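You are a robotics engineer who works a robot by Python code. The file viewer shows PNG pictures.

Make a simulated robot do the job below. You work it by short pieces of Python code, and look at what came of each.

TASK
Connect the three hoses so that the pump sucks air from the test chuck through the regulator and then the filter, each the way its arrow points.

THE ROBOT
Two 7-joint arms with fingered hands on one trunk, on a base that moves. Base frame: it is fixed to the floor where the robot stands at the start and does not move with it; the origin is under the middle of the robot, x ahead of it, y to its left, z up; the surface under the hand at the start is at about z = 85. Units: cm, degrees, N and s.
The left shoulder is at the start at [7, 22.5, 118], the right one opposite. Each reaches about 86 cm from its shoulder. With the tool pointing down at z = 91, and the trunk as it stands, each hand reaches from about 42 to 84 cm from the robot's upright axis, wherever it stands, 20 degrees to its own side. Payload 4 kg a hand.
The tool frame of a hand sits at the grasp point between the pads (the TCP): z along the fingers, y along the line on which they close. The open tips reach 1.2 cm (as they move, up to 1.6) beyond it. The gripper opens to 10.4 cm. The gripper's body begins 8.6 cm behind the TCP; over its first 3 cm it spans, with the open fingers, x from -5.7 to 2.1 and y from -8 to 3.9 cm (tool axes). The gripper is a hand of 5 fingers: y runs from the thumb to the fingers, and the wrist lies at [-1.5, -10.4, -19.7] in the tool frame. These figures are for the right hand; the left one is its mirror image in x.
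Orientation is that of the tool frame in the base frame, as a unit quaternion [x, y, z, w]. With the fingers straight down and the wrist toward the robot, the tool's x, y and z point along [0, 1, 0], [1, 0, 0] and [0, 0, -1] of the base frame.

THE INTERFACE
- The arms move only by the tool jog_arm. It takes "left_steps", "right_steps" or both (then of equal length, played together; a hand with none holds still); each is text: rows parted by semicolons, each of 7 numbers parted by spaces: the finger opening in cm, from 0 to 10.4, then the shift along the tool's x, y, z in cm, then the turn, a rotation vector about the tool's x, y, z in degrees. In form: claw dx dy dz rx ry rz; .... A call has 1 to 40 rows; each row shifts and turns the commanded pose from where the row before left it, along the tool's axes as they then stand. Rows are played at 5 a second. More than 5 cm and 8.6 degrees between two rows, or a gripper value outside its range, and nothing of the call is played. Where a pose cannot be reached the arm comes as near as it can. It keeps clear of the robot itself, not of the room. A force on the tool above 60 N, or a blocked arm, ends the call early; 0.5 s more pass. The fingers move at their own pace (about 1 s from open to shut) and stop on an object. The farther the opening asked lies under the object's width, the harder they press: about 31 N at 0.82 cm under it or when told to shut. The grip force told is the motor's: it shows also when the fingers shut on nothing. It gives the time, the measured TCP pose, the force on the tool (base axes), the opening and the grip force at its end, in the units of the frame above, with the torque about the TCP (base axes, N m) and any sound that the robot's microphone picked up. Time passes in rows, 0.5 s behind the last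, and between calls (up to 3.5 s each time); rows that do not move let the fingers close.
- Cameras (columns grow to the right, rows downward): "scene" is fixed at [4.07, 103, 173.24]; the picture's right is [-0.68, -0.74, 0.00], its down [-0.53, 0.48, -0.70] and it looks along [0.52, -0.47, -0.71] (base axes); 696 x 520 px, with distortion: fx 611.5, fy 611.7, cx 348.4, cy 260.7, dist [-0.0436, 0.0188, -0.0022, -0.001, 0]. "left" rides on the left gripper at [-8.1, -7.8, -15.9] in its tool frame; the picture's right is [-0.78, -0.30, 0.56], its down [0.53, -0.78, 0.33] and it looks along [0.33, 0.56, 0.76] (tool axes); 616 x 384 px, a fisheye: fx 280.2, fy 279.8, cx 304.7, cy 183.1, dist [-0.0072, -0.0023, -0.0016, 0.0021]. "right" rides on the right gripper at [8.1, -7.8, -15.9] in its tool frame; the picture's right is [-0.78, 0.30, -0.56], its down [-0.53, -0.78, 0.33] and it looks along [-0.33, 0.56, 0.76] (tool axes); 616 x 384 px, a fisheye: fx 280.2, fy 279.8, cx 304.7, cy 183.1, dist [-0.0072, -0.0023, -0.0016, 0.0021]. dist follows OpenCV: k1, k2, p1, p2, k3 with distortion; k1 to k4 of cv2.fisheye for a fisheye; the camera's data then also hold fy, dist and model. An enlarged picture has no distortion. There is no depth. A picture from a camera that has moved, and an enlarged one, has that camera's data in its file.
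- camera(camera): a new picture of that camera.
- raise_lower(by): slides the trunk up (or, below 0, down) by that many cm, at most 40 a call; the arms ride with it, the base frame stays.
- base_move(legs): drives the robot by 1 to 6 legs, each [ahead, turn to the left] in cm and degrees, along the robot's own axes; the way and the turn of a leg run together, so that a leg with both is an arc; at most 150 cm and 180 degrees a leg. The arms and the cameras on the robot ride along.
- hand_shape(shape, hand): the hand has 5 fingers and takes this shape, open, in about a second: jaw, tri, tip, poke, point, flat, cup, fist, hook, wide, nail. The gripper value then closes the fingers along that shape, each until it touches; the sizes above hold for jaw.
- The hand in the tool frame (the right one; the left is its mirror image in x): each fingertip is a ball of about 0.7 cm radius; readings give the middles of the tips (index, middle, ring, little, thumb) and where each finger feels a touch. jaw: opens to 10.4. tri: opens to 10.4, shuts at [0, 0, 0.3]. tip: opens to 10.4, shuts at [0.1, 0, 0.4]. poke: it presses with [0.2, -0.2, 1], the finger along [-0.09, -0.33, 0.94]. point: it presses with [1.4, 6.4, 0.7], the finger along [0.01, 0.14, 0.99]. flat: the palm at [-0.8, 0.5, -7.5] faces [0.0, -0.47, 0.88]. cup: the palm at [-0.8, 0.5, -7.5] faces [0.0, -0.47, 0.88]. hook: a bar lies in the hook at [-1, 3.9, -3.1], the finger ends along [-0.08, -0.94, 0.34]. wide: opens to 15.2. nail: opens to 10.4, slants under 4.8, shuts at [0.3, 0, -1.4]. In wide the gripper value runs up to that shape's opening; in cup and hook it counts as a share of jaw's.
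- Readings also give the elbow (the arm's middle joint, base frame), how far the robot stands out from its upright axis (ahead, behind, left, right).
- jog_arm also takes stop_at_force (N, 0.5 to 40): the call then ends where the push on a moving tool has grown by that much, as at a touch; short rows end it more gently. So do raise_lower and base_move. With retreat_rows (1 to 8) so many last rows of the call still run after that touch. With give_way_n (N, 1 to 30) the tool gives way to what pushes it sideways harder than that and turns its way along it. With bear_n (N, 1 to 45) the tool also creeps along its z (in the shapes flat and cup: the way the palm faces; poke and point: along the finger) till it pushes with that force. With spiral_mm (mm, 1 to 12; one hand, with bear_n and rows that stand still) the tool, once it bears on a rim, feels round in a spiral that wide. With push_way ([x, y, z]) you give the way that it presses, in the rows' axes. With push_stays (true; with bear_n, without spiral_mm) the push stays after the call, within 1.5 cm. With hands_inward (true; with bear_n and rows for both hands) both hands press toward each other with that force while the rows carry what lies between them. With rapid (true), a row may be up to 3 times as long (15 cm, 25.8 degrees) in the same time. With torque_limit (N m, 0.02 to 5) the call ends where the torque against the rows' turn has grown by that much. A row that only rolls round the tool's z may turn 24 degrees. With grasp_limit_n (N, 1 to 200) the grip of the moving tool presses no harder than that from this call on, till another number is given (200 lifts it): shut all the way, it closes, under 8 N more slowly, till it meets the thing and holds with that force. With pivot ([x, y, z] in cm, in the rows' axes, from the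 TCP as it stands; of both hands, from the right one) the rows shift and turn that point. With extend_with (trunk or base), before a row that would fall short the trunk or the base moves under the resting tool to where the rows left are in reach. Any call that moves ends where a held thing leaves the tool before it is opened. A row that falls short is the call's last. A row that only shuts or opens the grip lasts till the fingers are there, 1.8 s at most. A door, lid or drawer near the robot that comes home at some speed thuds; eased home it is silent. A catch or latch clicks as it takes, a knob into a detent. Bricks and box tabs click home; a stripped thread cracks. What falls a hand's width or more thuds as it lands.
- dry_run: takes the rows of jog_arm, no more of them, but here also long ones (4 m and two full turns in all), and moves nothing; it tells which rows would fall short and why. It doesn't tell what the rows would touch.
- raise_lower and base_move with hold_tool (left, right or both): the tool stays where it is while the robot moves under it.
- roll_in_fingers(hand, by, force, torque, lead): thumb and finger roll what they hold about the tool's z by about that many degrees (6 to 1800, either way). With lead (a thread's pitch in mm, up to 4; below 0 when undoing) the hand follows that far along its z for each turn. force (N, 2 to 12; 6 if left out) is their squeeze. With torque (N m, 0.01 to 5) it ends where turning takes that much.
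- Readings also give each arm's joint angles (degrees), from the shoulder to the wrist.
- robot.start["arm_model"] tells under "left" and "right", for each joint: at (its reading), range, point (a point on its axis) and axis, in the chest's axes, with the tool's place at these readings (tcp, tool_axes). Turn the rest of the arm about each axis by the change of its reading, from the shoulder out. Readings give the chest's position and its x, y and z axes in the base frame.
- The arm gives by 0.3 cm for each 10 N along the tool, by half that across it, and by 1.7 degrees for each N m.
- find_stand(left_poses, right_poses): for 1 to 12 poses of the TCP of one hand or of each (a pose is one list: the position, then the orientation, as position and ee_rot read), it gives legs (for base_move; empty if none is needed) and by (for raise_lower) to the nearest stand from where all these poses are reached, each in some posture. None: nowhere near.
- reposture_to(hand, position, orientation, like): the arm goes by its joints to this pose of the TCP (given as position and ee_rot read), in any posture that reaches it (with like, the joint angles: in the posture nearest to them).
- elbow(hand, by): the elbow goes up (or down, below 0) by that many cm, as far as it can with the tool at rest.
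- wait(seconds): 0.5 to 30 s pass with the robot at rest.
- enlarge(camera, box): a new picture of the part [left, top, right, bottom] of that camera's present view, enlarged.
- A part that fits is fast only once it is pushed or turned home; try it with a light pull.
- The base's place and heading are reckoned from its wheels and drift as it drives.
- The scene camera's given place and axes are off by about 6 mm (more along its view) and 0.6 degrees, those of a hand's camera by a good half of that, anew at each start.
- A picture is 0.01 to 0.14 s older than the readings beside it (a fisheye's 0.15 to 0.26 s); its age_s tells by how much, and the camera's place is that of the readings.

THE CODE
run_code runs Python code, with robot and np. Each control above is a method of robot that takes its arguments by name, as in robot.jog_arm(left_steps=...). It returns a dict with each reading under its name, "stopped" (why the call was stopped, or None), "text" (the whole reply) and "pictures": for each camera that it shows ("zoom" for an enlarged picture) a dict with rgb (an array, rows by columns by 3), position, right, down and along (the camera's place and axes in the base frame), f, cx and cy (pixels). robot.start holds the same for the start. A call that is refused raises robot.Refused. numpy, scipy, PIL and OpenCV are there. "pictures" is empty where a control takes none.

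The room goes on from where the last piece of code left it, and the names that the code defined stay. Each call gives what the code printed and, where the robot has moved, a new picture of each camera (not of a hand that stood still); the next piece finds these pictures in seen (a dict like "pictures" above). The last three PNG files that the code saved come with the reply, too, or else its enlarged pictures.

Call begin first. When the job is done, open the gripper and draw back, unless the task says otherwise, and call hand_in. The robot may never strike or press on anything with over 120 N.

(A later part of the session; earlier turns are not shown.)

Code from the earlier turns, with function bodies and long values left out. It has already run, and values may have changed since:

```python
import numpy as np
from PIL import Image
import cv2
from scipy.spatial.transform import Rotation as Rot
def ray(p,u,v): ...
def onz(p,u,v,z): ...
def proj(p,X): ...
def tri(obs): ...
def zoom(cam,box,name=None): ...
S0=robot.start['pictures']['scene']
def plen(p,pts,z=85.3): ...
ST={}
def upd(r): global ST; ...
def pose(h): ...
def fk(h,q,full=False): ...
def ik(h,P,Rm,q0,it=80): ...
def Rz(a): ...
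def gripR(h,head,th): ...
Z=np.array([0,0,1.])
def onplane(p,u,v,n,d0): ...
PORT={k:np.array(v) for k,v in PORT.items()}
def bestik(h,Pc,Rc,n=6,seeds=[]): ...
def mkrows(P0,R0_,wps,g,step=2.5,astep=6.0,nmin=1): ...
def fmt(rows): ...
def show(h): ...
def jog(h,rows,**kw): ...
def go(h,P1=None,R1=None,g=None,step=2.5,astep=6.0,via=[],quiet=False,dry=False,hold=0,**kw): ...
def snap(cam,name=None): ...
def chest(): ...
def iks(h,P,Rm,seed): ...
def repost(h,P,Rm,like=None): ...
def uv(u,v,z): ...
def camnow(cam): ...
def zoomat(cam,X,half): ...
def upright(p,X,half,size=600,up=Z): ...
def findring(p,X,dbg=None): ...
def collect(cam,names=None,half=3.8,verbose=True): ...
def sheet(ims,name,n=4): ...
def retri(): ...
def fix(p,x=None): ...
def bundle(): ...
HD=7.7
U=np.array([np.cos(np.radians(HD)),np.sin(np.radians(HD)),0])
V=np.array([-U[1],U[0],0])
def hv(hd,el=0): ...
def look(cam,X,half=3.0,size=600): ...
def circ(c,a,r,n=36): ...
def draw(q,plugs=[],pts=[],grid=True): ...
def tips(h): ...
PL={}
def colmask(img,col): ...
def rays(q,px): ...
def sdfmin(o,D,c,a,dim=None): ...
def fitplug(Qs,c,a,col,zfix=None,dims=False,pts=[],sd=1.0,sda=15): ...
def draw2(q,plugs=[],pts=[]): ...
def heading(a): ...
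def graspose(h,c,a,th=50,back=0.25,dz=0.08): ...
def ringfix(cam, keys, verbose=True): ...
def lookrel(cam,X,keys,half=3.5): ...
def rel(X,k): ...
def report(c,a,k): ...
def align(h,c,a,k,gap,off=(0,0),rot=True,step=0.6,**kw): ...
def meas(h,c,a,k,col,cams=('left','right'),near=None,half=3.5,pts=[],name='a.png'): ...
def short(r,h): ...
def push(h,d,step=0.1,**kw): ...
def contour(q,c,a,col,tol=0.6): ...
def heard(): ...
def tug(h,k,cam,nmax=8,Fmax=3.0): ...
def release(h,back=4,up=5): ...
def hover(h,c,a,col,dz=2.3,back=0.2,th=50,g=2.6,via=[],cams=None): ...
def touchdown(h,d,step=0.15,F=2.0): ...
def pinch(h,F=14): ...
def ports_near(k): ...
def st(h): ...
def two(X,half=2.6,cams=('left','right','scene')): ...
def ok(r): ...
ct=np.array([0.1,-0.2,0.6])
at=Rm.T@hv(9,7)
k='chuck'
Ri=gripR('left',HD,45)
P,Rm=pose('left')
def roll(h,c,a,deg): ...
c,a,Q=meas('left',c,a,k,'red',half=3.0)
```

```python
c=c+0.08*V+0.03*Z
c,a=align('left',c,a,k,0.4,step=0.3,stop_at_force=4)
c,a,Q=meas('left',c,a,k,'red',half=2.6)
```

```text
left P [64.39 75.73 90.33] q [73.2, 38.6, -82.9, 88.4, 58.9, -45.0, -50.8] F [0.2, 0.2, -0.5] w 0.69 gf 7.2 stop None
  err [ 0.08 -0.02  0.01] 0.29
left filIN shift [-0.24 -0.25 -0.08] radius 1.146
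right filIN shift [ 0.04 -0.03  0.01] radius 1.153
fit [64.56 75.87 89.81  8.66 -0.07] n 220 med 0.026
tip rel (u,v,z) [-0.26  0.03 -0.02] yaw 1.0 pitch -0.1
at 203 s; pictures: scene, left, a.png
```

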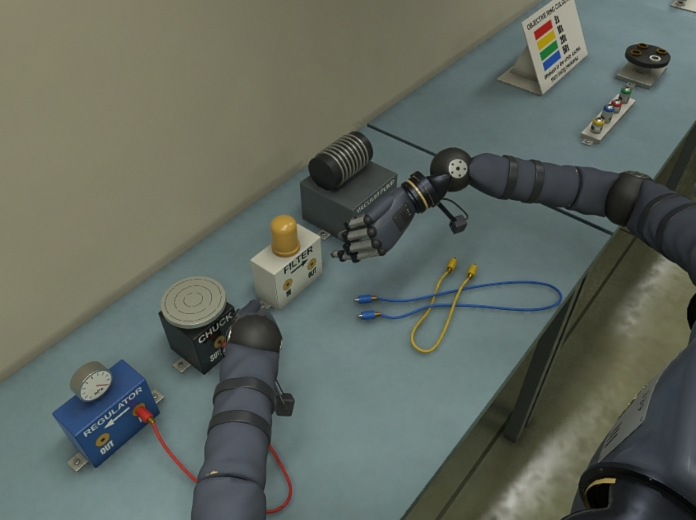

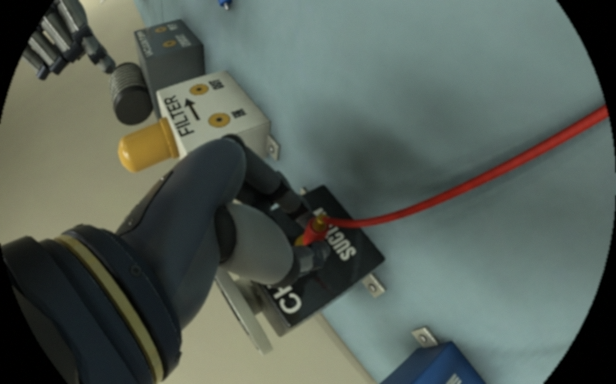

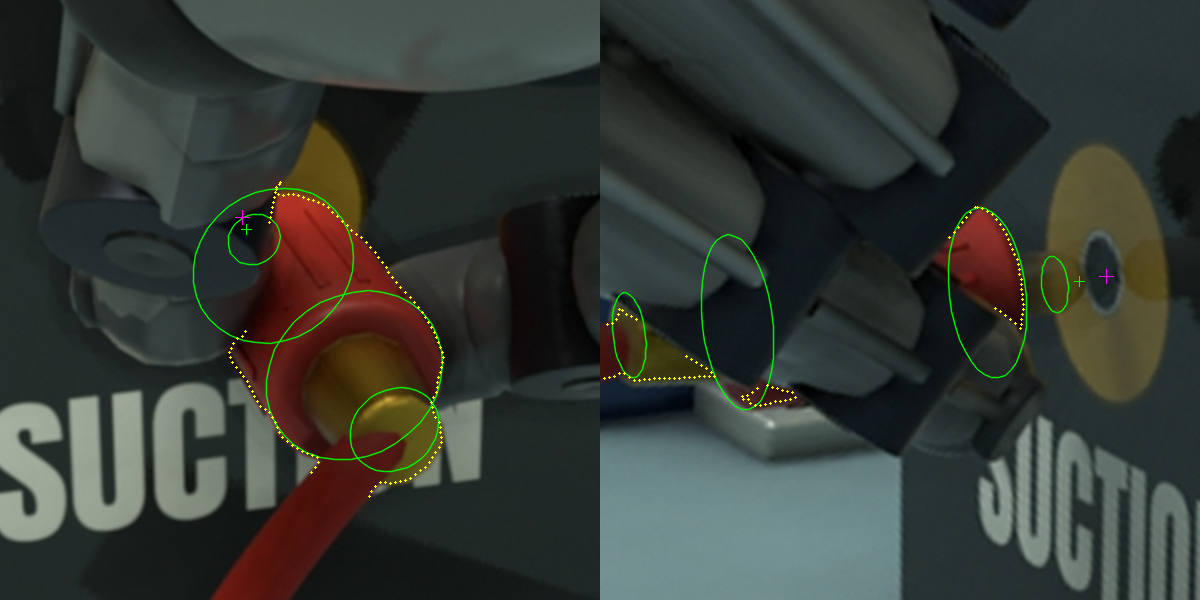

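```python
P,Rm=pose('left');go('left',P-0.1*V,Rm,quiet=True,hold=1)
d=push('left',1.4,step=0.07,stop_at_force=4)
sheet([look('right',PORT[k]-0.5*U,2.0)['rgb'],look('left',PORT[k]-1.5*U,3.0)['rgb']],'a.png',2)
```

```text
moved [ 0.62  0.09 -0.07]
time: 207.0
left_position: [64.99, 75.91, 90.26]
left_ee_rot: [0.912, 0.02, 0.369, -0.178]
left_contact_force: [-2.1, -0.7, 0.7]
left_torque: [0.0, -0.01, 0.0]
left_gripper_width: 0.6
left_grip_force: 16.1
left_fingertips: [[-0.26, 0.97, 0.42], [0.86, -0.22, -5.78], [2.54, -0.4, -6.59], [3.71, -0.65, -7.14], [-0.06, -1.49, 0.31]]
left_touch: [[-0.24, 0.36, 0.5], -, -, -, [-0.13, -1.04, 0.26]]
stopped in row 14 (left hand): the force on the tool changed by as much as was asked; the commanded pose now lies on the row's line, as far along as the tool got
at 207 s; pictures: scene, left, a.png
```

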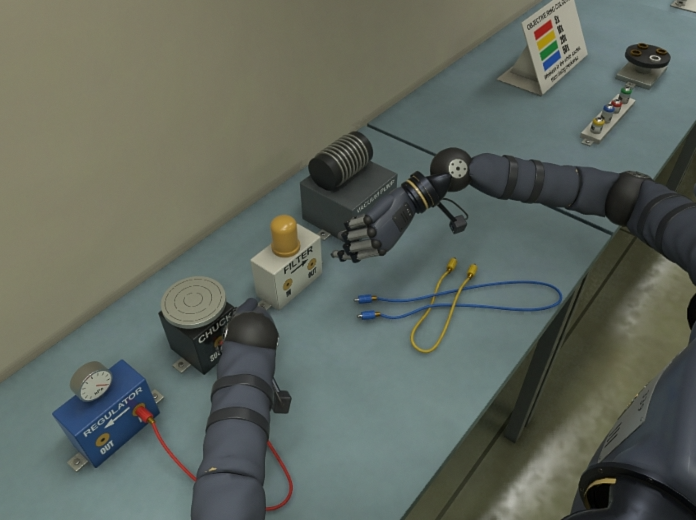

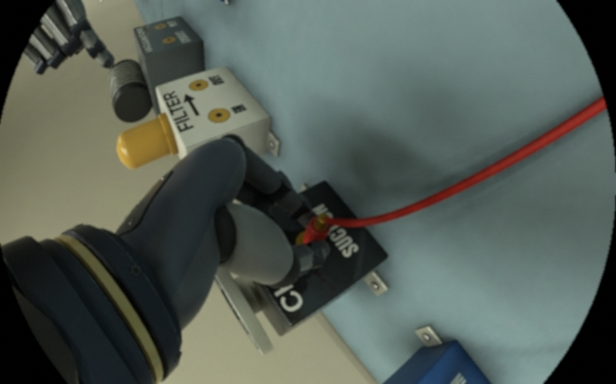

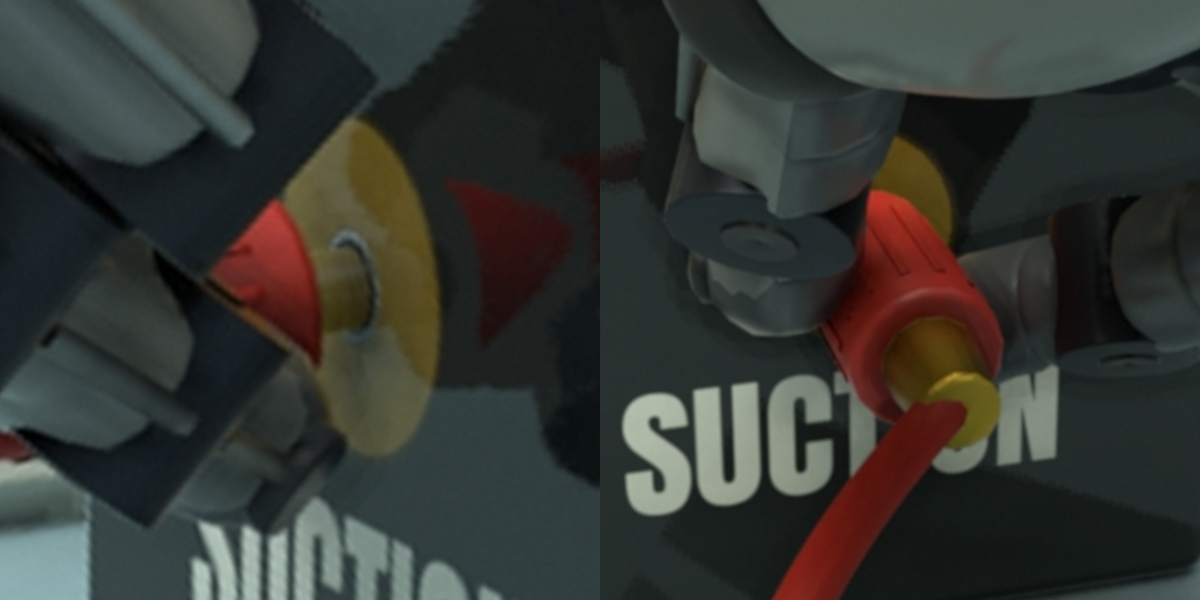

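```python
d=push('left',1.3,step=0.06,stop_at_force=12,grasp_limit_n=22)
sheet([look('right',PORT[k]-0.5*U,2.0)['rgb'],look('left',PORT[k]-1.5*U,3.0)['rgb']],'a.png',2)
```

```text
moved [ 0.14 -0.28 -0.12]
time: 210.7
left_position: [65.17, 75.65, 90.14]
left_ee_rot: [0.914, 0.018, 0.364, -0.176]
left_contact_force: [-5.8, 0.5, 0.7]
left_torque: [0.02, -0.01, 0.03]
left_gripper_width: 0.4
left_grip_force: 21.6
left_fingertips: [[-0.1, 0.92, 0.53], [0.86, -0.22, -5.78], [2.54, -0.4, -6.59], [3.71, -0.65, -7.14], [-0.19, -1.42, 0.25]]
left_touch: [[-0.16, 0.5, 0.41], -, -, -, [-0.07, -1.01, 0.24]]
stopped in row 16 (left hand): the force on the tool changed by as much as was asked; the commanded pose now lies on the row's line, as far along as the tool got
at 211 s; pictures: scene, a.png
```

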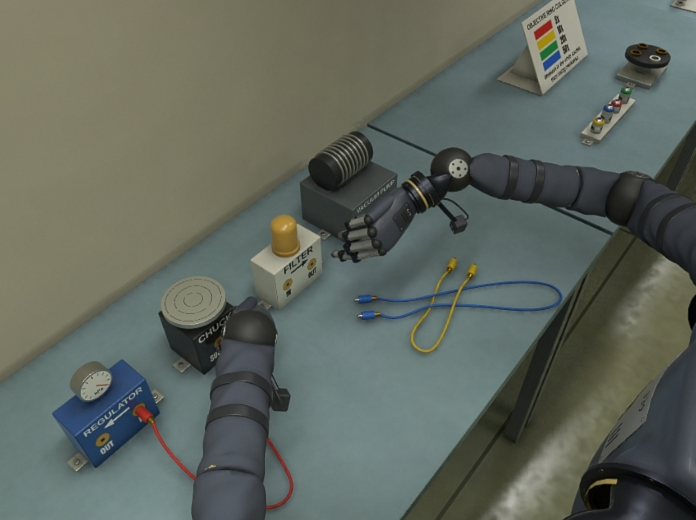

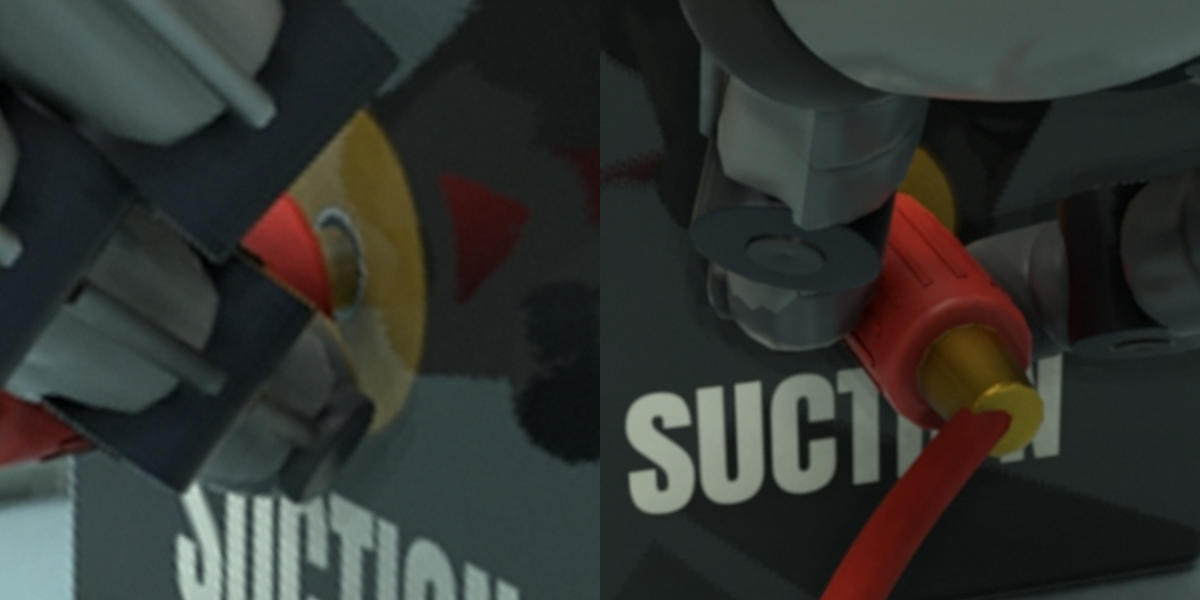

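```python
c,a,Q=meas('left',PORT[k]-1.7*U-0.15*V-0.15*Z,hv(HD+5,5),k,'red',half=2.6);print(rel(c,k));st('left');print(ST['left_mean force'])
```

```text
left filIN shift [-0.11 -0.06 -0.14] radius 1.16
right filIN shift [ 0.07 -0.1  -0.1 ] radius 1.159
fit [65.18 75.87 89.75 14.18  3.86] n 214 med 0.028
tip rel (u,v,z) [0.34 0.15 0.06] yaw 6.5 pitch 3.9
[-1.77 -0.09 -0.08]
  w 0.38 gf 21.7 tips [-0.1, 0.92, 0.53] [-0.06, -1.32, 0.3] touch [[-0.08, 0.44, 0.43], [-0.14, -1.02, 0.29]] F [-5.9, 0.1, 0.2] None
[-6.03, 0.17, 1.21]
at 211 s; pictures: scene, a.png
```

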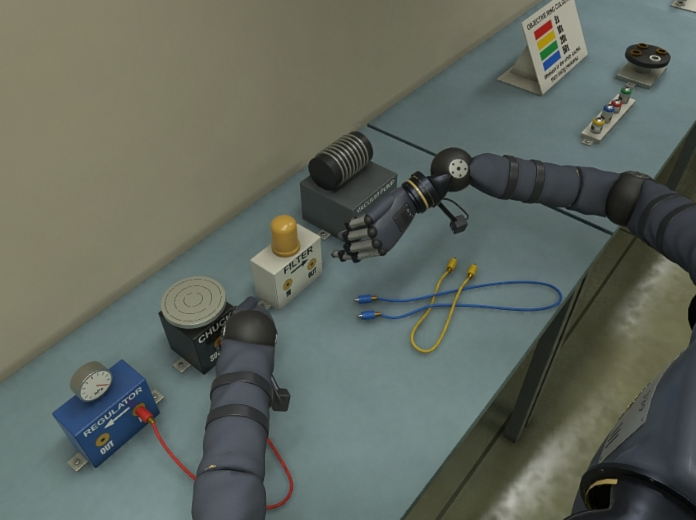

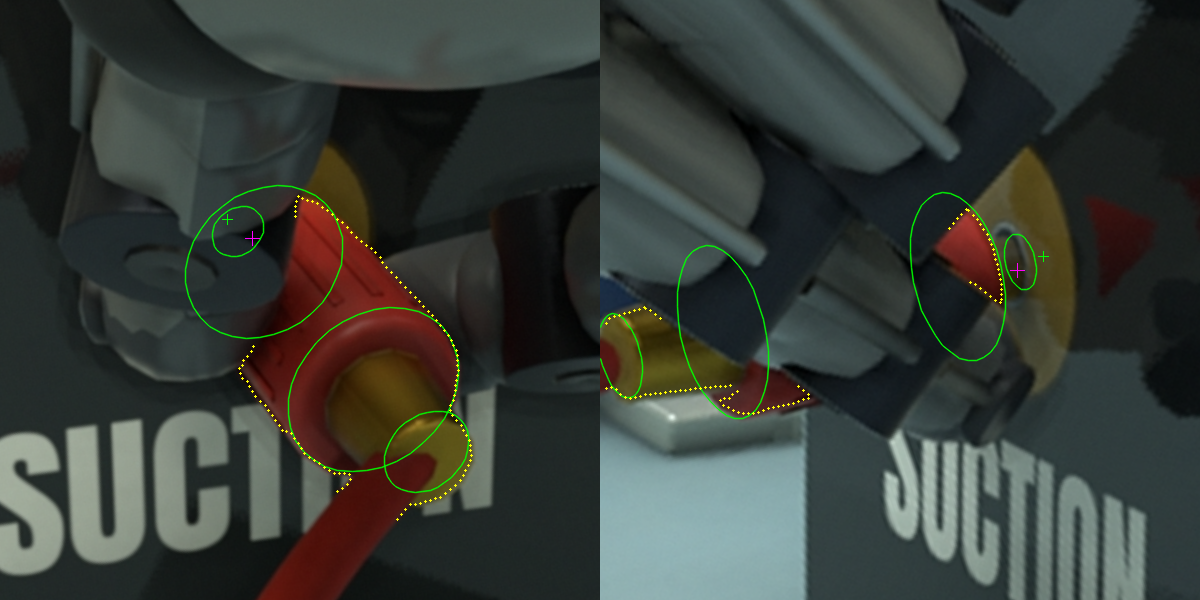

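```python
P,Rm=pose('left');piv=PORT[k]-Q['left']['shift'];dR=Rz(-5.0)
go('left',piv+dR@(P-piv)-0.15*U+0.13*Z+0.05*V,dR@Rm,step=0.1,astep=1,hold=2)
c,a,Q=meas('left',PORT[k]-1.8*U,hv(HD+1,1),k,'red',half=2.6);print(rel(c,k));st('left');print(ST['left_mean force'])
```

```text
left P [64.94 75.96 90.33] q [73.6, 38.7, -82.6, 85.3, 67.5, -43.3, -62.3] F [-2.4, -0.5, -0.8] w 0.38 gf 22.0 stop None
  err [-0.02  0.12  0.07] 0.25
left filIN shift [-0.15 -0.14 -0.04] radius 1.15
Traceback (most recent call last):
  File "code19", line 11, in meas
    Q={n:lookrel(n,c+0.5*a,keys,half) for n in cams};Q={n:q for n,q in Q.items() if q is not None}
         ~~~~~~~^^^^^^^^^^^^^^^^^^^^^
  File "code18", line 14, in lookrel
    s=ringfix(cam,keys);q=look(cam,X-s,half)
  File "code18", line 7, in ringfix
    p=fix(p);b=findring(p,PORT[k])
               ~~~~~~~~^^^^^^^^^^^
  File "code9", line 33, in findring
    fill=cv2.contourArea(c)/(np.pi*a*b/4)
         ~~~~~~~~~~~~~~~~~~^^~~~~~~~~~~~~
ZeroDivisionError: float division by zero
at 213 s; pictures: scene, left, 379_zoom.png, 380_zoom.png, 381_zoom.png
```

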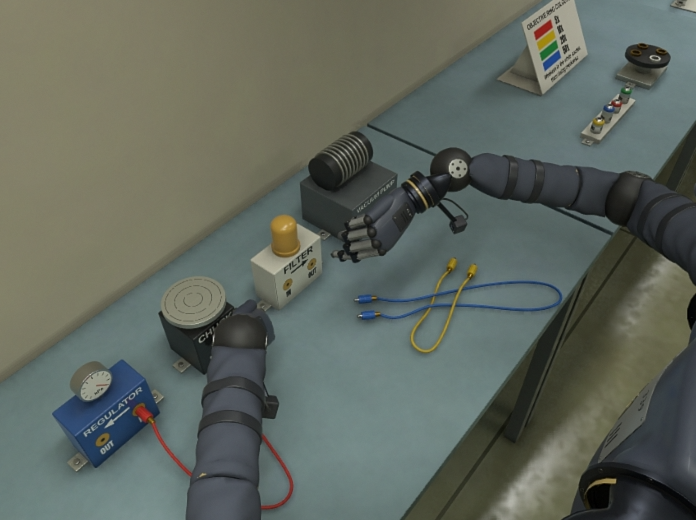

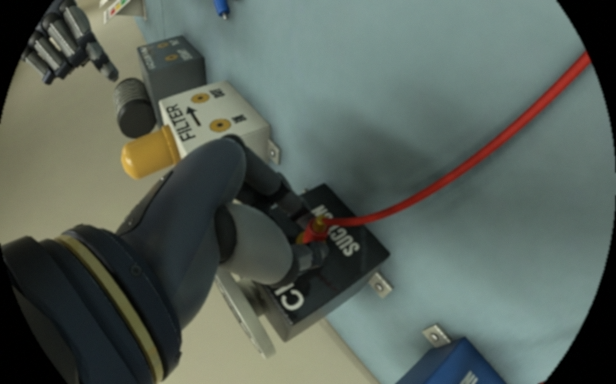

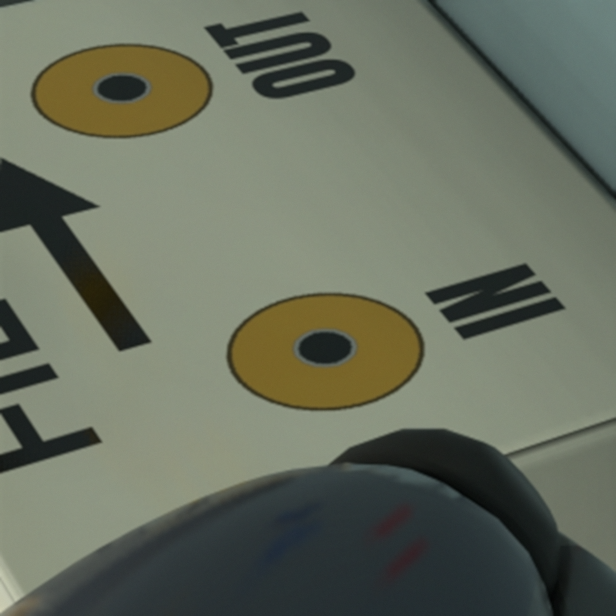

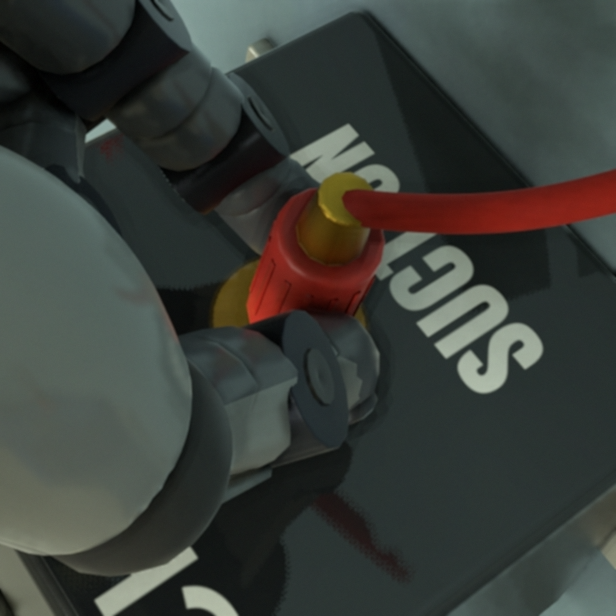

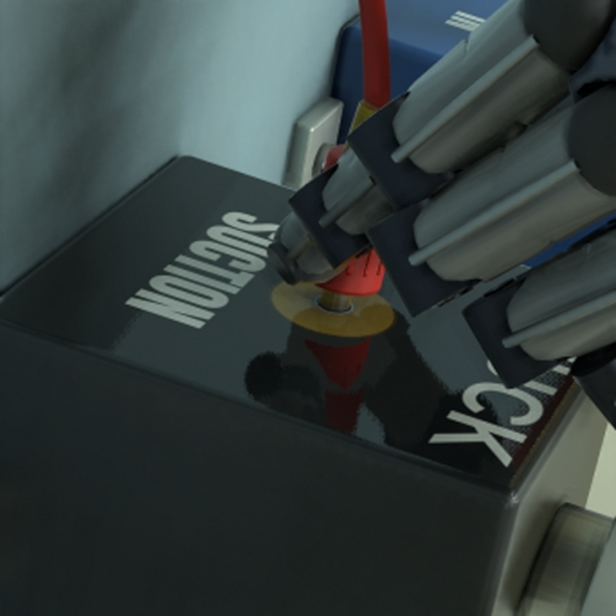

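```python
def findring(p,X,dbg=None):
    img=p['rgb'];hsv=cv2.cvtColor(cv2.GaussianBlur(img,(0,0),1.0),cv2.COLOR_RGB2HSV)
    m=((hsv[...,0]>=12)&(hsv[...,0]<=28)&(hsv[...,1]>120)&(hsv[...,2]>50)).astype(np.uint8)
    cs,_=cv2.findContours(m,cv2.RETR_EXTERNAL,cv2.CHAIN_APPROX_NONE)
    u0=proj(p,X)[0];sc=p['f']/((np.array(X)-p['position'])@p['along']);best=None
    for c in cs:
        if len(c)<40: continue
        e=cv2.fitEllipse(c);(cx,cy),(a,b),_=e
        if min(a,b)<3: continue
        fill=cv2.contourArea(c)/(np.pi*a*b/4)
        if not(1.8<max(a,b)/sc<4.2 and 0.985<fill<1.015): continue
        pts=np.array([onplane(p,x,y,U,np.array(X)@U) for x,y in c[::4,0]]);xy=np.stack([pts@V,pts[:,2]],1)
        s=np.linalg.lstsq(np.c_[2*xy,np.ones(len(xy))],(xy**2).sum(1),rcond=None)[0];rad=np.sqrt(s[2]+s[0]**2+s[1]**2)
        res=np.std(np.linalg.norm(xy-s[:2],axis=1))
        Xc=uv(np.array(X)@U,s[0],s[1]);px=proj(p,Xc)[0];dist=np.linalg.norm(px-u0)/sc
        if res<0.05 and dist<3.2 and(best is None or dist<best[0]): best=(dist,px,rad,res)
    return best
c,a,Q=meas('left',PORT[k]-1.8*U,hv(HD+1,1),k,'red',half=2.6);print(rel(c,k));st('left');print(ST['left_mean force'])
```

```text
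left filIN shift [-0.15 -0.14 -0.04] radius 1.15
right filIN shift [0.02 0.   0.04] radius 1.151
fit [65.18 76.16 89.9   3.2  -1.63] n 197 med 0.018
tip rel (u,v,z) [0.39 0.03 0.01] yaw -4.5 pitch -1.6
[-1.72  0.19  0.07]
  w 0.38 gf 21.8 tips [-0.1, 0.8, 0.46] [0.16, -1.49, 0.32] touch [[-0.12, 0.51, 0.44], [0.06, -1.0, 0.31]] F [-2.2, -0.4, -0.6] None
[-2.46, 0.19, -1.72]
at 214 s; pictures: scene, a.png
```

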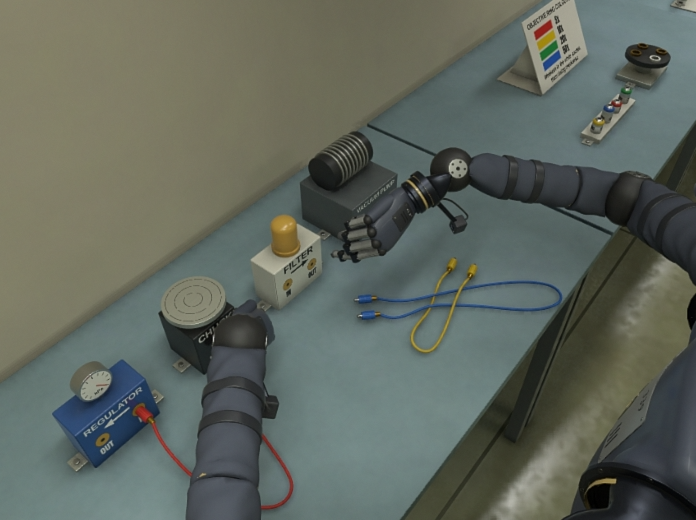

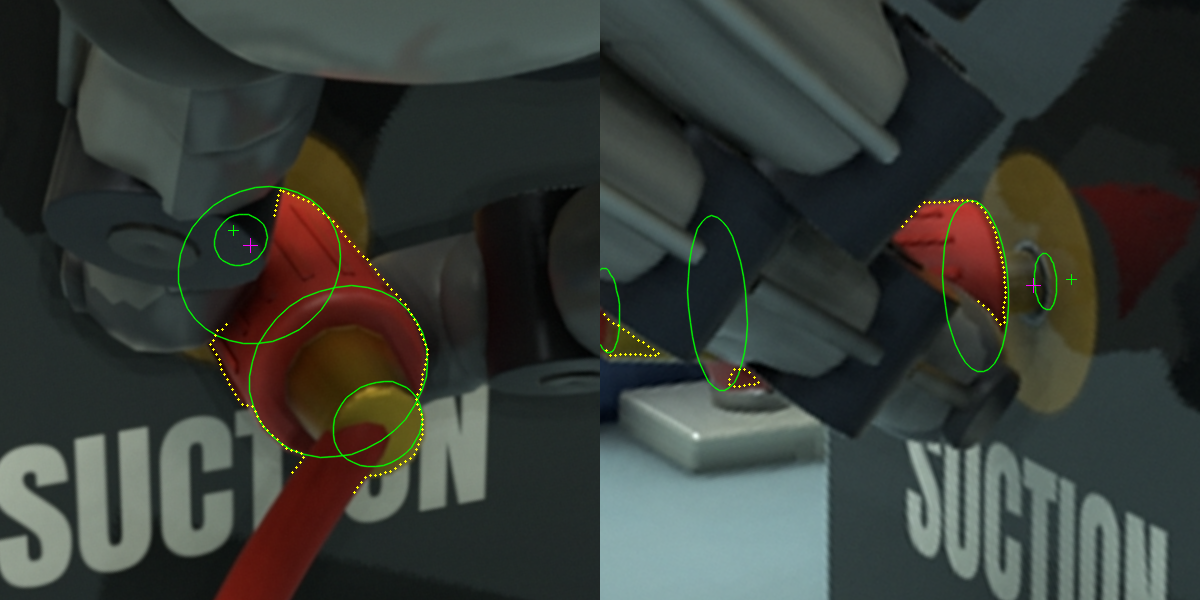

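```python
P,Rm=pose('left');go('left',P-0.04*V,Rm,quiet=True)
d=push('left',1.5,step=0.07,stop_at_force=16)
sheet([look('right',PORT[k]-0.5*U,2.0)['rgb'],look('left',PORT[k]-1.5*U,3.0)['rgb']],'a.png',2)
```

```text
moved [ 0.79 -0.28  0.02]
time: 219.4
left_position: [65.76, 75.8, 90.36]
left_ee_rot: [0.915, -0.02, 0.368, -0.161]
left_contact_force: [-6.8, -0.7, -0.3]
left_torque: [0.02, 0.04, 0.01]
left_gripper_width: 0.39
left_grip_force: 22.2
left_fingertips: [[-0.1, 0.8, 0.46], [0.86, -0.22, -5.78], [2.54, -0.4, -6.59], [3.71, -0.65, -7.14], [-0.31, -1.43, 0.35]]
left_touch: [[-0.1, 0.55, 0.53], -, -, -, [-0.35, -1.02, 0.37]]
heard: snap
stopped in row 22 (left hand): the force on the tool changed by as much as was asked; the commanded pose now lies on the row's line, as far along as the tool got
at 219 s; pictures: scene, left, a.png
```

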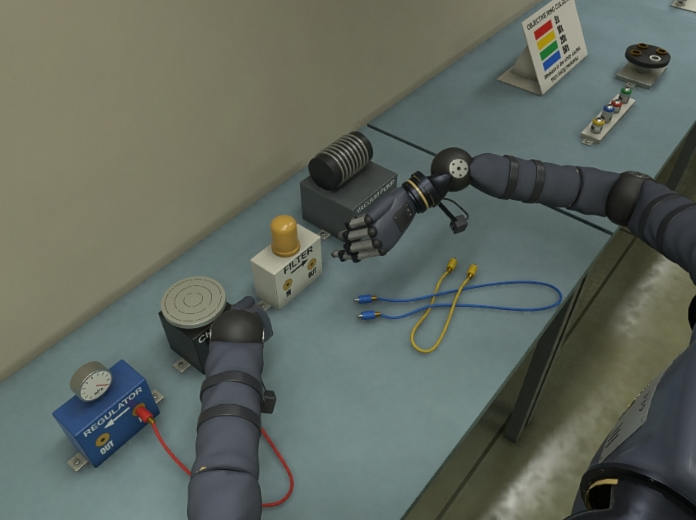

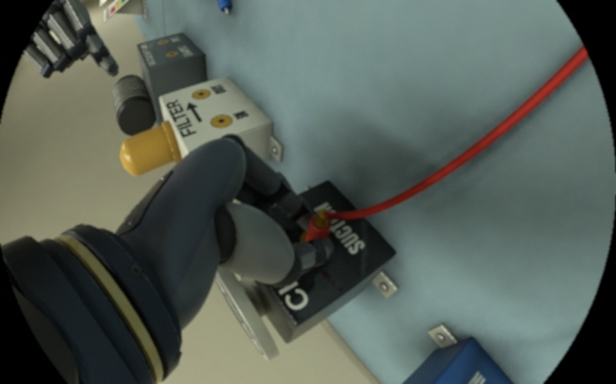

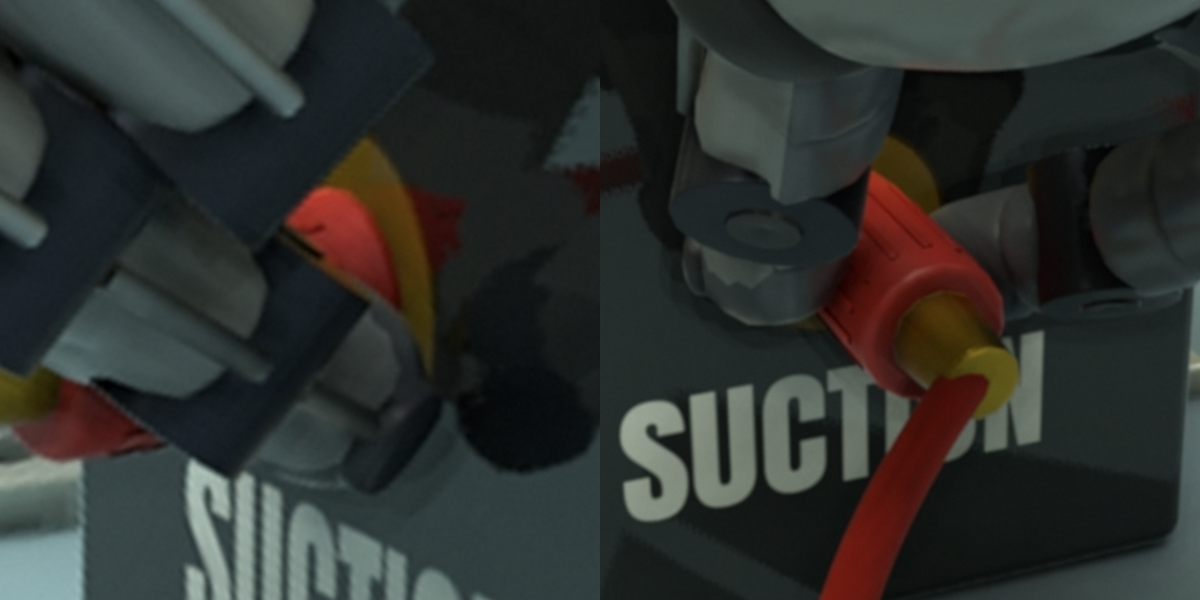

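```python
P,Rm=pose('left');go('left',P-0.25*U+0.1*V,Rm,step=0.1,quiet=True,grasp_limit_n=16)
im1=tug('left',k,'right',8,2.3)
def release(h,back=5,up=5,side=0):
    P0,Rm=pose(h);go(h,P0+0.08*U,Rm,step=0.1,quiet=True)
    jog(h,[[3.0,0,0,0,0,0,0]]*3);hh=heard()
    P0,Rm=pose(h);go(h,P0-back*U+up*Z+side*V,Rm,via=[(P0-1.5*U+[0,0,1.5],Rm),(P0-3*U+[0,0,2.5],Rm)],step=0.8,hold=1);print(hh,heard())
release('left')
c,a,Q=meas('left',PORT[k]-1.35*U-0.1*Z,hv(HD,4),k,'red',half=3.0);print('front',rel(c+1.2*a,k))
Image.fromarray(im1).save('b.png')
```

```text
0 pull -2.43 [-2.08 -2.77 -1.34] 16.0 0.53 []
1 pull 0.12 [ 0.47 -2.58 -1.29] 16.5 0.54 []
2 pull 0.17 [ 0.51 -2.52 -0.04] 15.9 0.38 []
3 pull 1.87 [ 2.18 -2.13  0.27] 15.3 0.47 []
4 pull 3.48 [ 3.77 -1.94  0.47] 16.1 0.51 []
left P [60.67 75.59 95.34] q [76.3, 44.8, -80.1, 99.1, 64.9, -50.1, -54.4] F [0.0, -0.7, 0.1] w 2.83 gf 0.1 stop None
  err [ 0.12  0.11 -0.03] 0.2
[] []
left filIN shift [-0.16 -0.18 -0.04] radius 1.15
right filIN shift [ 0.09 -0.06  0.  ] radius 1.153
fit [65.71 76.04 89.78  6.69  2.74] n 321 med 0.021
tip rel (u,v,z) [ 0.9  -0.03  0.05] yaw -1.0 pitch 2.7
front [-0.02 -0.01  0.01]
at 232 s; pictures: scene, left, a.png, b.png
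```

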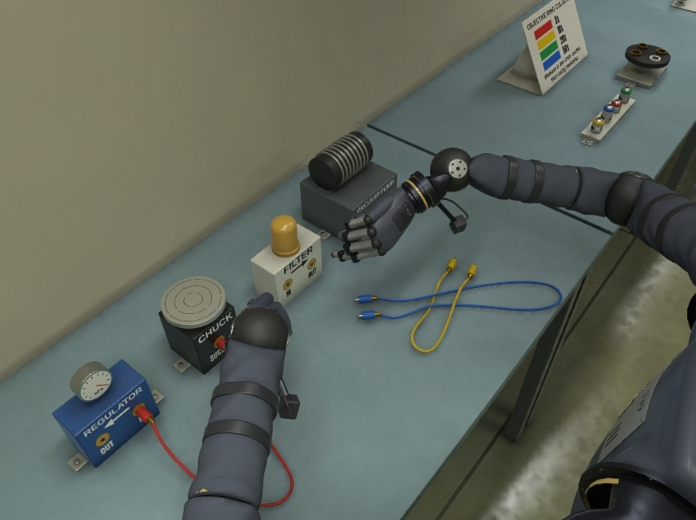

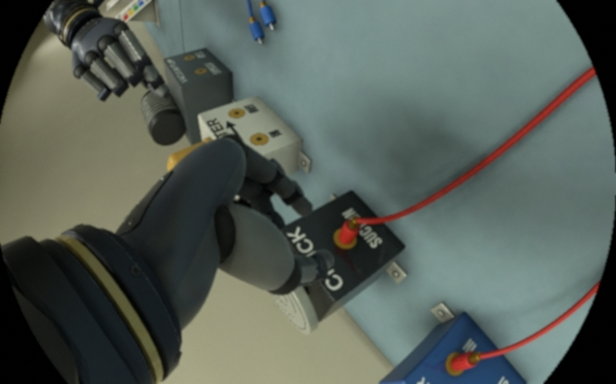

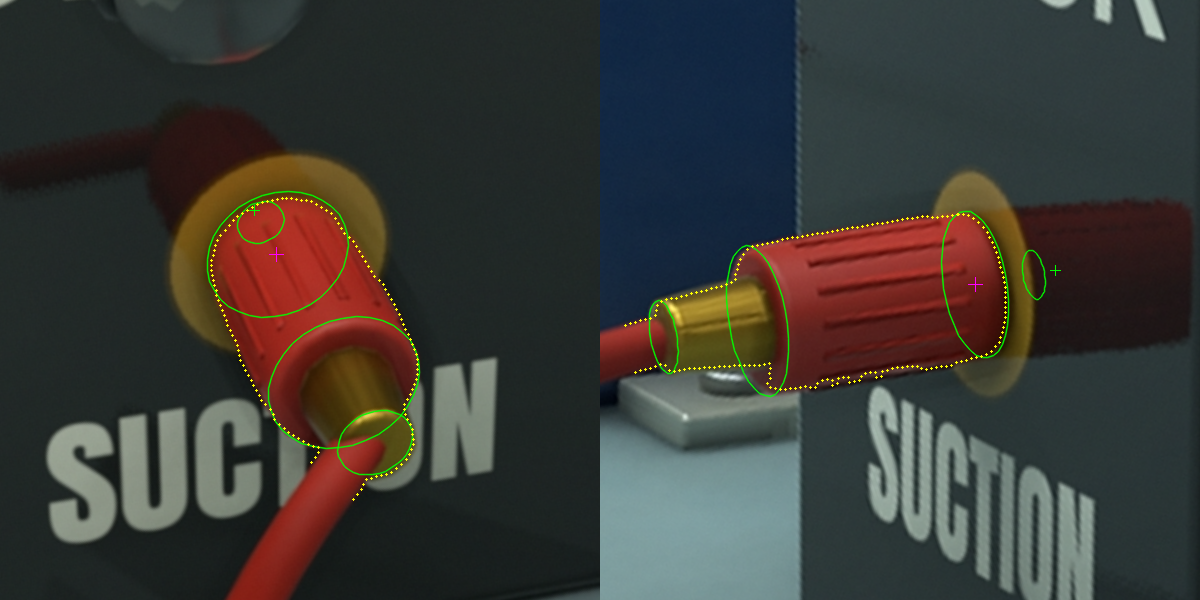

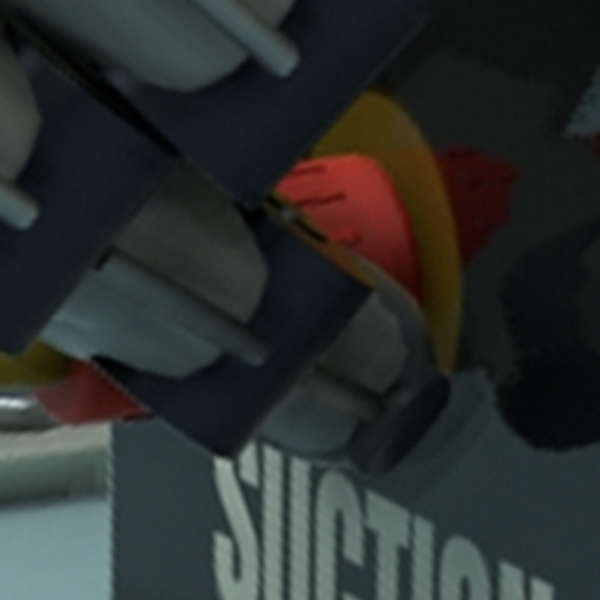

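```python
go('left',uv(60,75,103),gripR('left',HD,45),hold=1)
seedR=ST['right_joint angles']
for nm,P,hd,th in[('y2',PL['y2'][0],-67,45),('y2',PL['y2'][0],-67,25),('y2',PL['y2'][0],-67,10),('y1',PL['y1'][0],-67,45),('lay',uv(44,37,86),0,25),('lay',uv(44,37,86),0,45),('lay',uv(44,37,86),-20,45),('lay',uv(44,37,86),30,45),('lay',uv(46,40,86),15,45)]:
    C,A=chest();o=bestik('right',A.T@(P-C),A.T@gripR('right',hd,th),6,[[60,50,-60,120,30,-60,0]])
    print(nm,hd,th,[(round(m),np.round(q),(C+A@fk('right',q,True)[2][3]).round()) for m,q in o[:2]])
go('right',uv(56,24,102),gripR('right',-20,30),hold=2)
upd(robot.wait(seconds=0.5))
Q={n:look(n,PL['y2'][0],5) for n in('right','scene')}
sheet([draw2(q,[PL['y2'],PL['y1']]) for q in Q.values() if q],'a.png',2)
```

```text
left P [ 49.53  82.31 102.93] q [72.8, 74.4, -70.0, 120.9, 87.2, -39.8, -58.4] F [0.5, 0.6, 0.4] w 2.83 gf 0.1 stop None
  err [ 0.12 -0.05 -0.07] 0.19
y2 -67 45 [(18, array([  0.,   9., -10., 126., -24., -79., -24.]), array([11., 27., 85.])), (18, array([  0.,   9., -10., 126., -24., -79., -24.]), array([11., 27., 85.]))]
y2 -67 25 [(18, array([ 63.,  66., -86., 126.,  24., -71.,  48.]), array([ 25.,   4., 111.])), (18, array([  6.,  21.,  -5., 126.,   5., -88., -12.]), array([14., 21., 87.]))]
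y2 -67 10 [(22, array([  8.,  24.,   2., 122.,  24., -90.,  -9.]), array([15., 19., 88.])), (22, array([  9.,  42., -10., 122.,  32., -81.,   9.]), array([16., 11., 94.]))]
y1 -67 45 [(26, array([ 10.,  18., -20., 118., -20., -83., -12.]), array([16., 23., 87.])), (25, array([ 38.,  47., -61., 118.,  -0., -90.,  26.]), array([ 26.,  11., 100.]))]
lay 0 25 [(7, array([ 60.,  70., -90., 137.,  45., -38., -13.]), array([ 23.,   3., 111.])), (7, array([ 38.,  68., -65., 137.,  49., -44., -21.]), array([ 21.,   3., 107.]))]
lay 0 45 [(2, array([ 42.,  71., -85., 142.,  -0., -39.,   3.]), array([ 20.,   3., 108.])), (1, array([ 24.,  69., -66., 143.,   6., -39.,  -7.]), array([ 17.,   3., 106.]))]
lay -20 45 []
lay 30 45 [(13, array([ 12.,  70., -41., 131., -94.,  32.,  85.]), array([ 15.,   2., 106.])), (13, array([  -9.,   47.,   -9.,  131., -101.,   59.,   80.]), array([ 9.,  8., 95.]))]
lay 15 45 [(9, array([ 56.,  68., -93., 135.,  22., -25., -18.]), array([ 23.,   4., 110.])), (9, array([ 37.,  67., -72., 135.,  33., -29., -34.]), array([ 20.,   3., 106.]))]
right P [ 52.15  31.44 101.81] q [67.6, 76.8, -61.5, 124.3, 75.3, -53.7, -24.0] F [-0.1, 0.0, -0.3] w 2.66 gf 0.1 stop None
  err [-0.13  0.15 -0.19] 0.36
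at 238 s; pictures: scene, right, left, a.png
```

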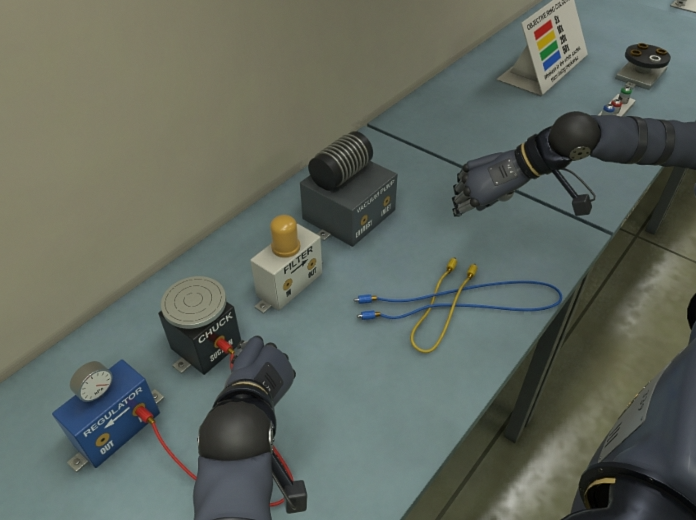

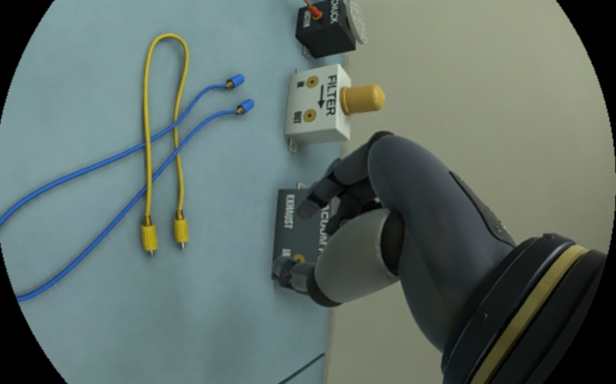

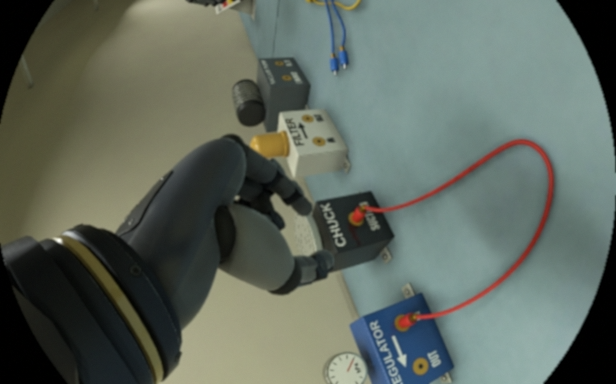

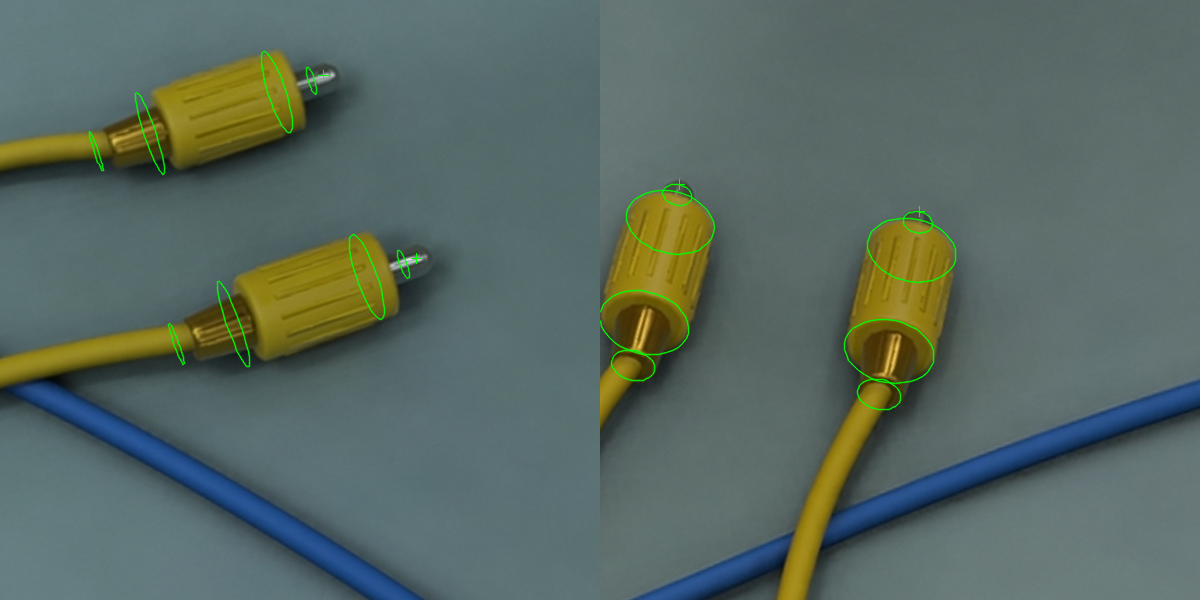

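```python
def colmask(img,col):
    hsv=cv2.cvtColor(cv2.GaussianBlur(img,(0,0),1.2),cv2.COLOR_RGB2HSV).astype(int);H,S_,Vv=hsv[...,0],hsv[...,1],hsv[...,2]
    if col=='red': m=((H<9)|(H>170))&(S_>115)&(Vv>25)
    elif col=='blue': m=(H>100)&(H<120)&(S_>150)&(Vv>35)
    else: m=(H>=23)&(H<36)&(S_>150)&(Vv>30)
    gold=(H>=9)&(H<32)&(S_>120)&(Vv>25)
    return m,gold
hs=cv2.cvtColor(Q['right']['rgb'],cv2.COLOR_RGB2HSV);print(hs[290,310],hs[330,300],hs[260,330],hs[330,215],hs[490,220])
for n in('y2','y1'):
    PL[n]=fitplug([Q['right']],*PL[n],'yellow',zfix=85.72)
C,A=chest()
for dz in(8,14):
  for nm,P,hd,th in[('y2',PL['y2'][0],-67,45),('y2',PL['y2'][0],-67,30),('y1',PL['y1'][0],-67,45),('lay',uv(44,37,86),0,30),('lay',uv(44,37,86),-20,45),('lay',uv(44,37,86),10,45)]:
    o=bestik('right',A.T@(P-C-dz*Z),A.T@gripR('right',hd,th),5,[[60,50,-60,120,30,-60,0]])
    print(dz,nm,hd,th,[(round(m),np.round(q),(C+dz*Z+A@fk('right',q,True)[2][3]).round()) for m,q in o[:2]])
print([ (round(X@U,1),round(X@V,1)) for X in [onz(fix(S0),u,v,85.3) for u,v in [(415,312),(440,305),(480,306),(525,310),(550,307),(561,299),(426,351),(402,519),(612,234)]]])
```

```text
[ 26 192 146] [ 27 212 106] [ 26 218 136] [ 23 189 116] [108 181 149]
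fit [ 50.36  29.13  85.72 -69.54  -0.03] n 102 med 0.024
fit [ 54.15  30.69  85.72 -69.98   0.01] n 96 med 0.025
8 y2 -67 45 [(29, array([ 39.,  51., -78., 115.,  -7., -84.,  42.]), array([ 25.,   9., 109.])), (29, array([ -6.,   7.,  -8., 115., -28., -63., -19.]), array([ 7., 28., 93.]))]
8 y2 -67 30 [(27, array([ 28.,  56., -60., 117.,   5., -72.,  38.]), array([ 21.,   7., 109.])), (27, array([ 18.,  51., -47., 117.,   3., -72.,  30.]), array([ 19.,   8., 105.]))]
8 y1 -67 45 [(36, array([  3.,  13., -16., 108., -27., -67., -10.]), array([12., 26., 94.])), (36, array([  3.,  13., -16., 108., -27., -67., -11.]), array([12., 26., 94.]))]
8 lay 0 30 [(15, array([ 26.,  64., -69., 129.,  28., -34., -18.]), array([ 19.,   4., 112.])), (15, array([ 26.,  64., -69., 129.,  28., -34., -18.]), array([ 19.,   4., 112.]))]
8 lay -20 45 [(11, array([ 12.,  54., -68., 133., -22., -56.,  11.]), array([ 16.,   7., 105.])), (11, array([  8.,  52., -63., 133., -21., -55.,   8.]), array([ 15.,   7., 105.]))]
8 lay 10 45 [(16, array([ 21.,  67., -70., 128.,   6., -20., -18.]), array([ 17.,   3., 112.])), (16, array([ 15.,  66., -63., 128.,  13., -21., -26.]), array([ 16.,   3., 111.]))]
14 y2 -67 45 [(39, array([ 17.,  42., -57., 105., -19., -74.,  33.]), array([ 19.,  12., 108.])), (39, array([  8.,  37., -44., 105., -23., -71.,  24.]), array([ 15.,  14., 105.]))]
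14 y2 -67 30 [(36, array([ 44.,  55., -88., 108.,   1., -65.,  56.]), array([ 25.,   8., 117.])), (36, array([ 35.,  54., -75., 108.,  -0., -65.,  49.]), array([ 23.,   8., 115.]))]
14 y1 -67 45 [(42, array([ 22.,  38., -57.,  99., -17., -73.,  31.]), array([ 21.,  14., 107.])), (41, array([ 28.,  40., -65.,  99., -15., -74.,  36.]), array([ 23.,  13., 109.]))]
14 lay 0 30 [(24, array([ 23.,  59., -71., 120.,  21., -28., -17.]), array([ 19.,   6., 115.])), (24, array([  8.,  55., -53., 120.,  31., -32., -34.]), array([ 15.,   6., 112.]))]
14 lay -20 45 [(22, array([  8.,  50., -68., 122., -30., -49.,  16.]), array([ 14.,   8., 109.])), (22, array([  0.,  47., -58., 122., -28., -46.,   9.]), array([ 12.,   9., 108.]))]
14 lay 10 45 [(27, array([ 22.,  62., -77., 117., -15., -15.,  -0.]), array([ 18.,   5., 116.])), (27, array([ 18.,  61., -73., 117.,  -8., -15.,  -8.]), array([ 17.,   5., 115.]))]
[(np.float64(56.6), np.float64(37.4)), (np.float64(53.9), np.float64(33.2)), (np.float64(48.0), np.float64(28.7)), (np.float64(41.0), np.float64(24.4)), (np.float64(37.7), np.float64(20.9)), (np.float64(37.0), np.float64(17.8)), (np.float64(50.0), np.float64(43.5)), (np.float64(36.1), np.float64(69.8)), (np.float64(36.6), np.float64(-5.4))]
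at 238 s; pictures: none, as the robot has not moved
```

```python
r=upd(robot.raise_lower(by=14));print(r['stopped'],ST['chest position']);show('right');show('left')
c,a=PL['y2'];side=np.cross(Z,a)
Pg,Rg=graspose('right',c,a,42,0,0)
go('right',Pg+[0,0,8],Rg,dry=True)
ok(go('right',Pg+[0,0,10],Rg,g=2.5));print(ST['right_elbow'])
c1,a1,Q=hover('right',c-0.15*side,a,'yellow',back=0.0,th=42,g=2.5);print(ST['right_elbow'],ST['right_fingertips'])
```

```text
None [-1.46, 53.57, 131.58]
right P [ 52.18  31.42 115.69] q [69.7, 77.0, -63.6, 124.3, 75.6, -53.4, -23.9] F [-0.4, 0.4, -0.1] w 2.66 gf 0.0 stop None
left P [ 49.41  82.2  116.81] q [75.3, 74.5, -72.6, 120.9, 87.6, -39.3, -58.2] F [0.1, 0.0, -0.5] w 2.83 gf 0.1 stop None
every row is in reach
right fingertips at the last pose, as now bent (base frame): [[52.4, 29.7, 93.8], [49.0, 31.4, 98.2], [48.9, 30.7, 99.9], [49.0, 30.3, 101.1], [48.1, 28.2, 93.9]]
right P [50.12 29.31 96.15] q [44.4, 53.8, -77.0, 121.2, 1.4, -88.9, 41.9] F [-0.1, 0.3, 0.0] w 2.36 gf 0.1 stop None
  err [-0.21 -0.01  0.14] 0.16
[25.57, 8.04, 116.88]
right P [50.38 29.18 88.46] q [38.0, 49.7, -79.6, 110.3, -6.6, -81.3, 47.0] F [0.8, 0.6, -0.3] w 2.36 gf 0.0 stop None
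  err [ 0.19 -0.09  0.15] 0.1
fit [ 50.5   29.1   85.68 -68.42  -0.45] n 110 med 0.02
[24.84, 9.65, 114.06] [[0.04, 2.04, 0.47], [-1.0, -0.44, -4.71], [-2.57, -0.72, -5.43], [-3.64, -0.87, -6.08], [0.0, -1.99, 0.34]]
at 244 s; pictures: scene, right, left, a.png
```

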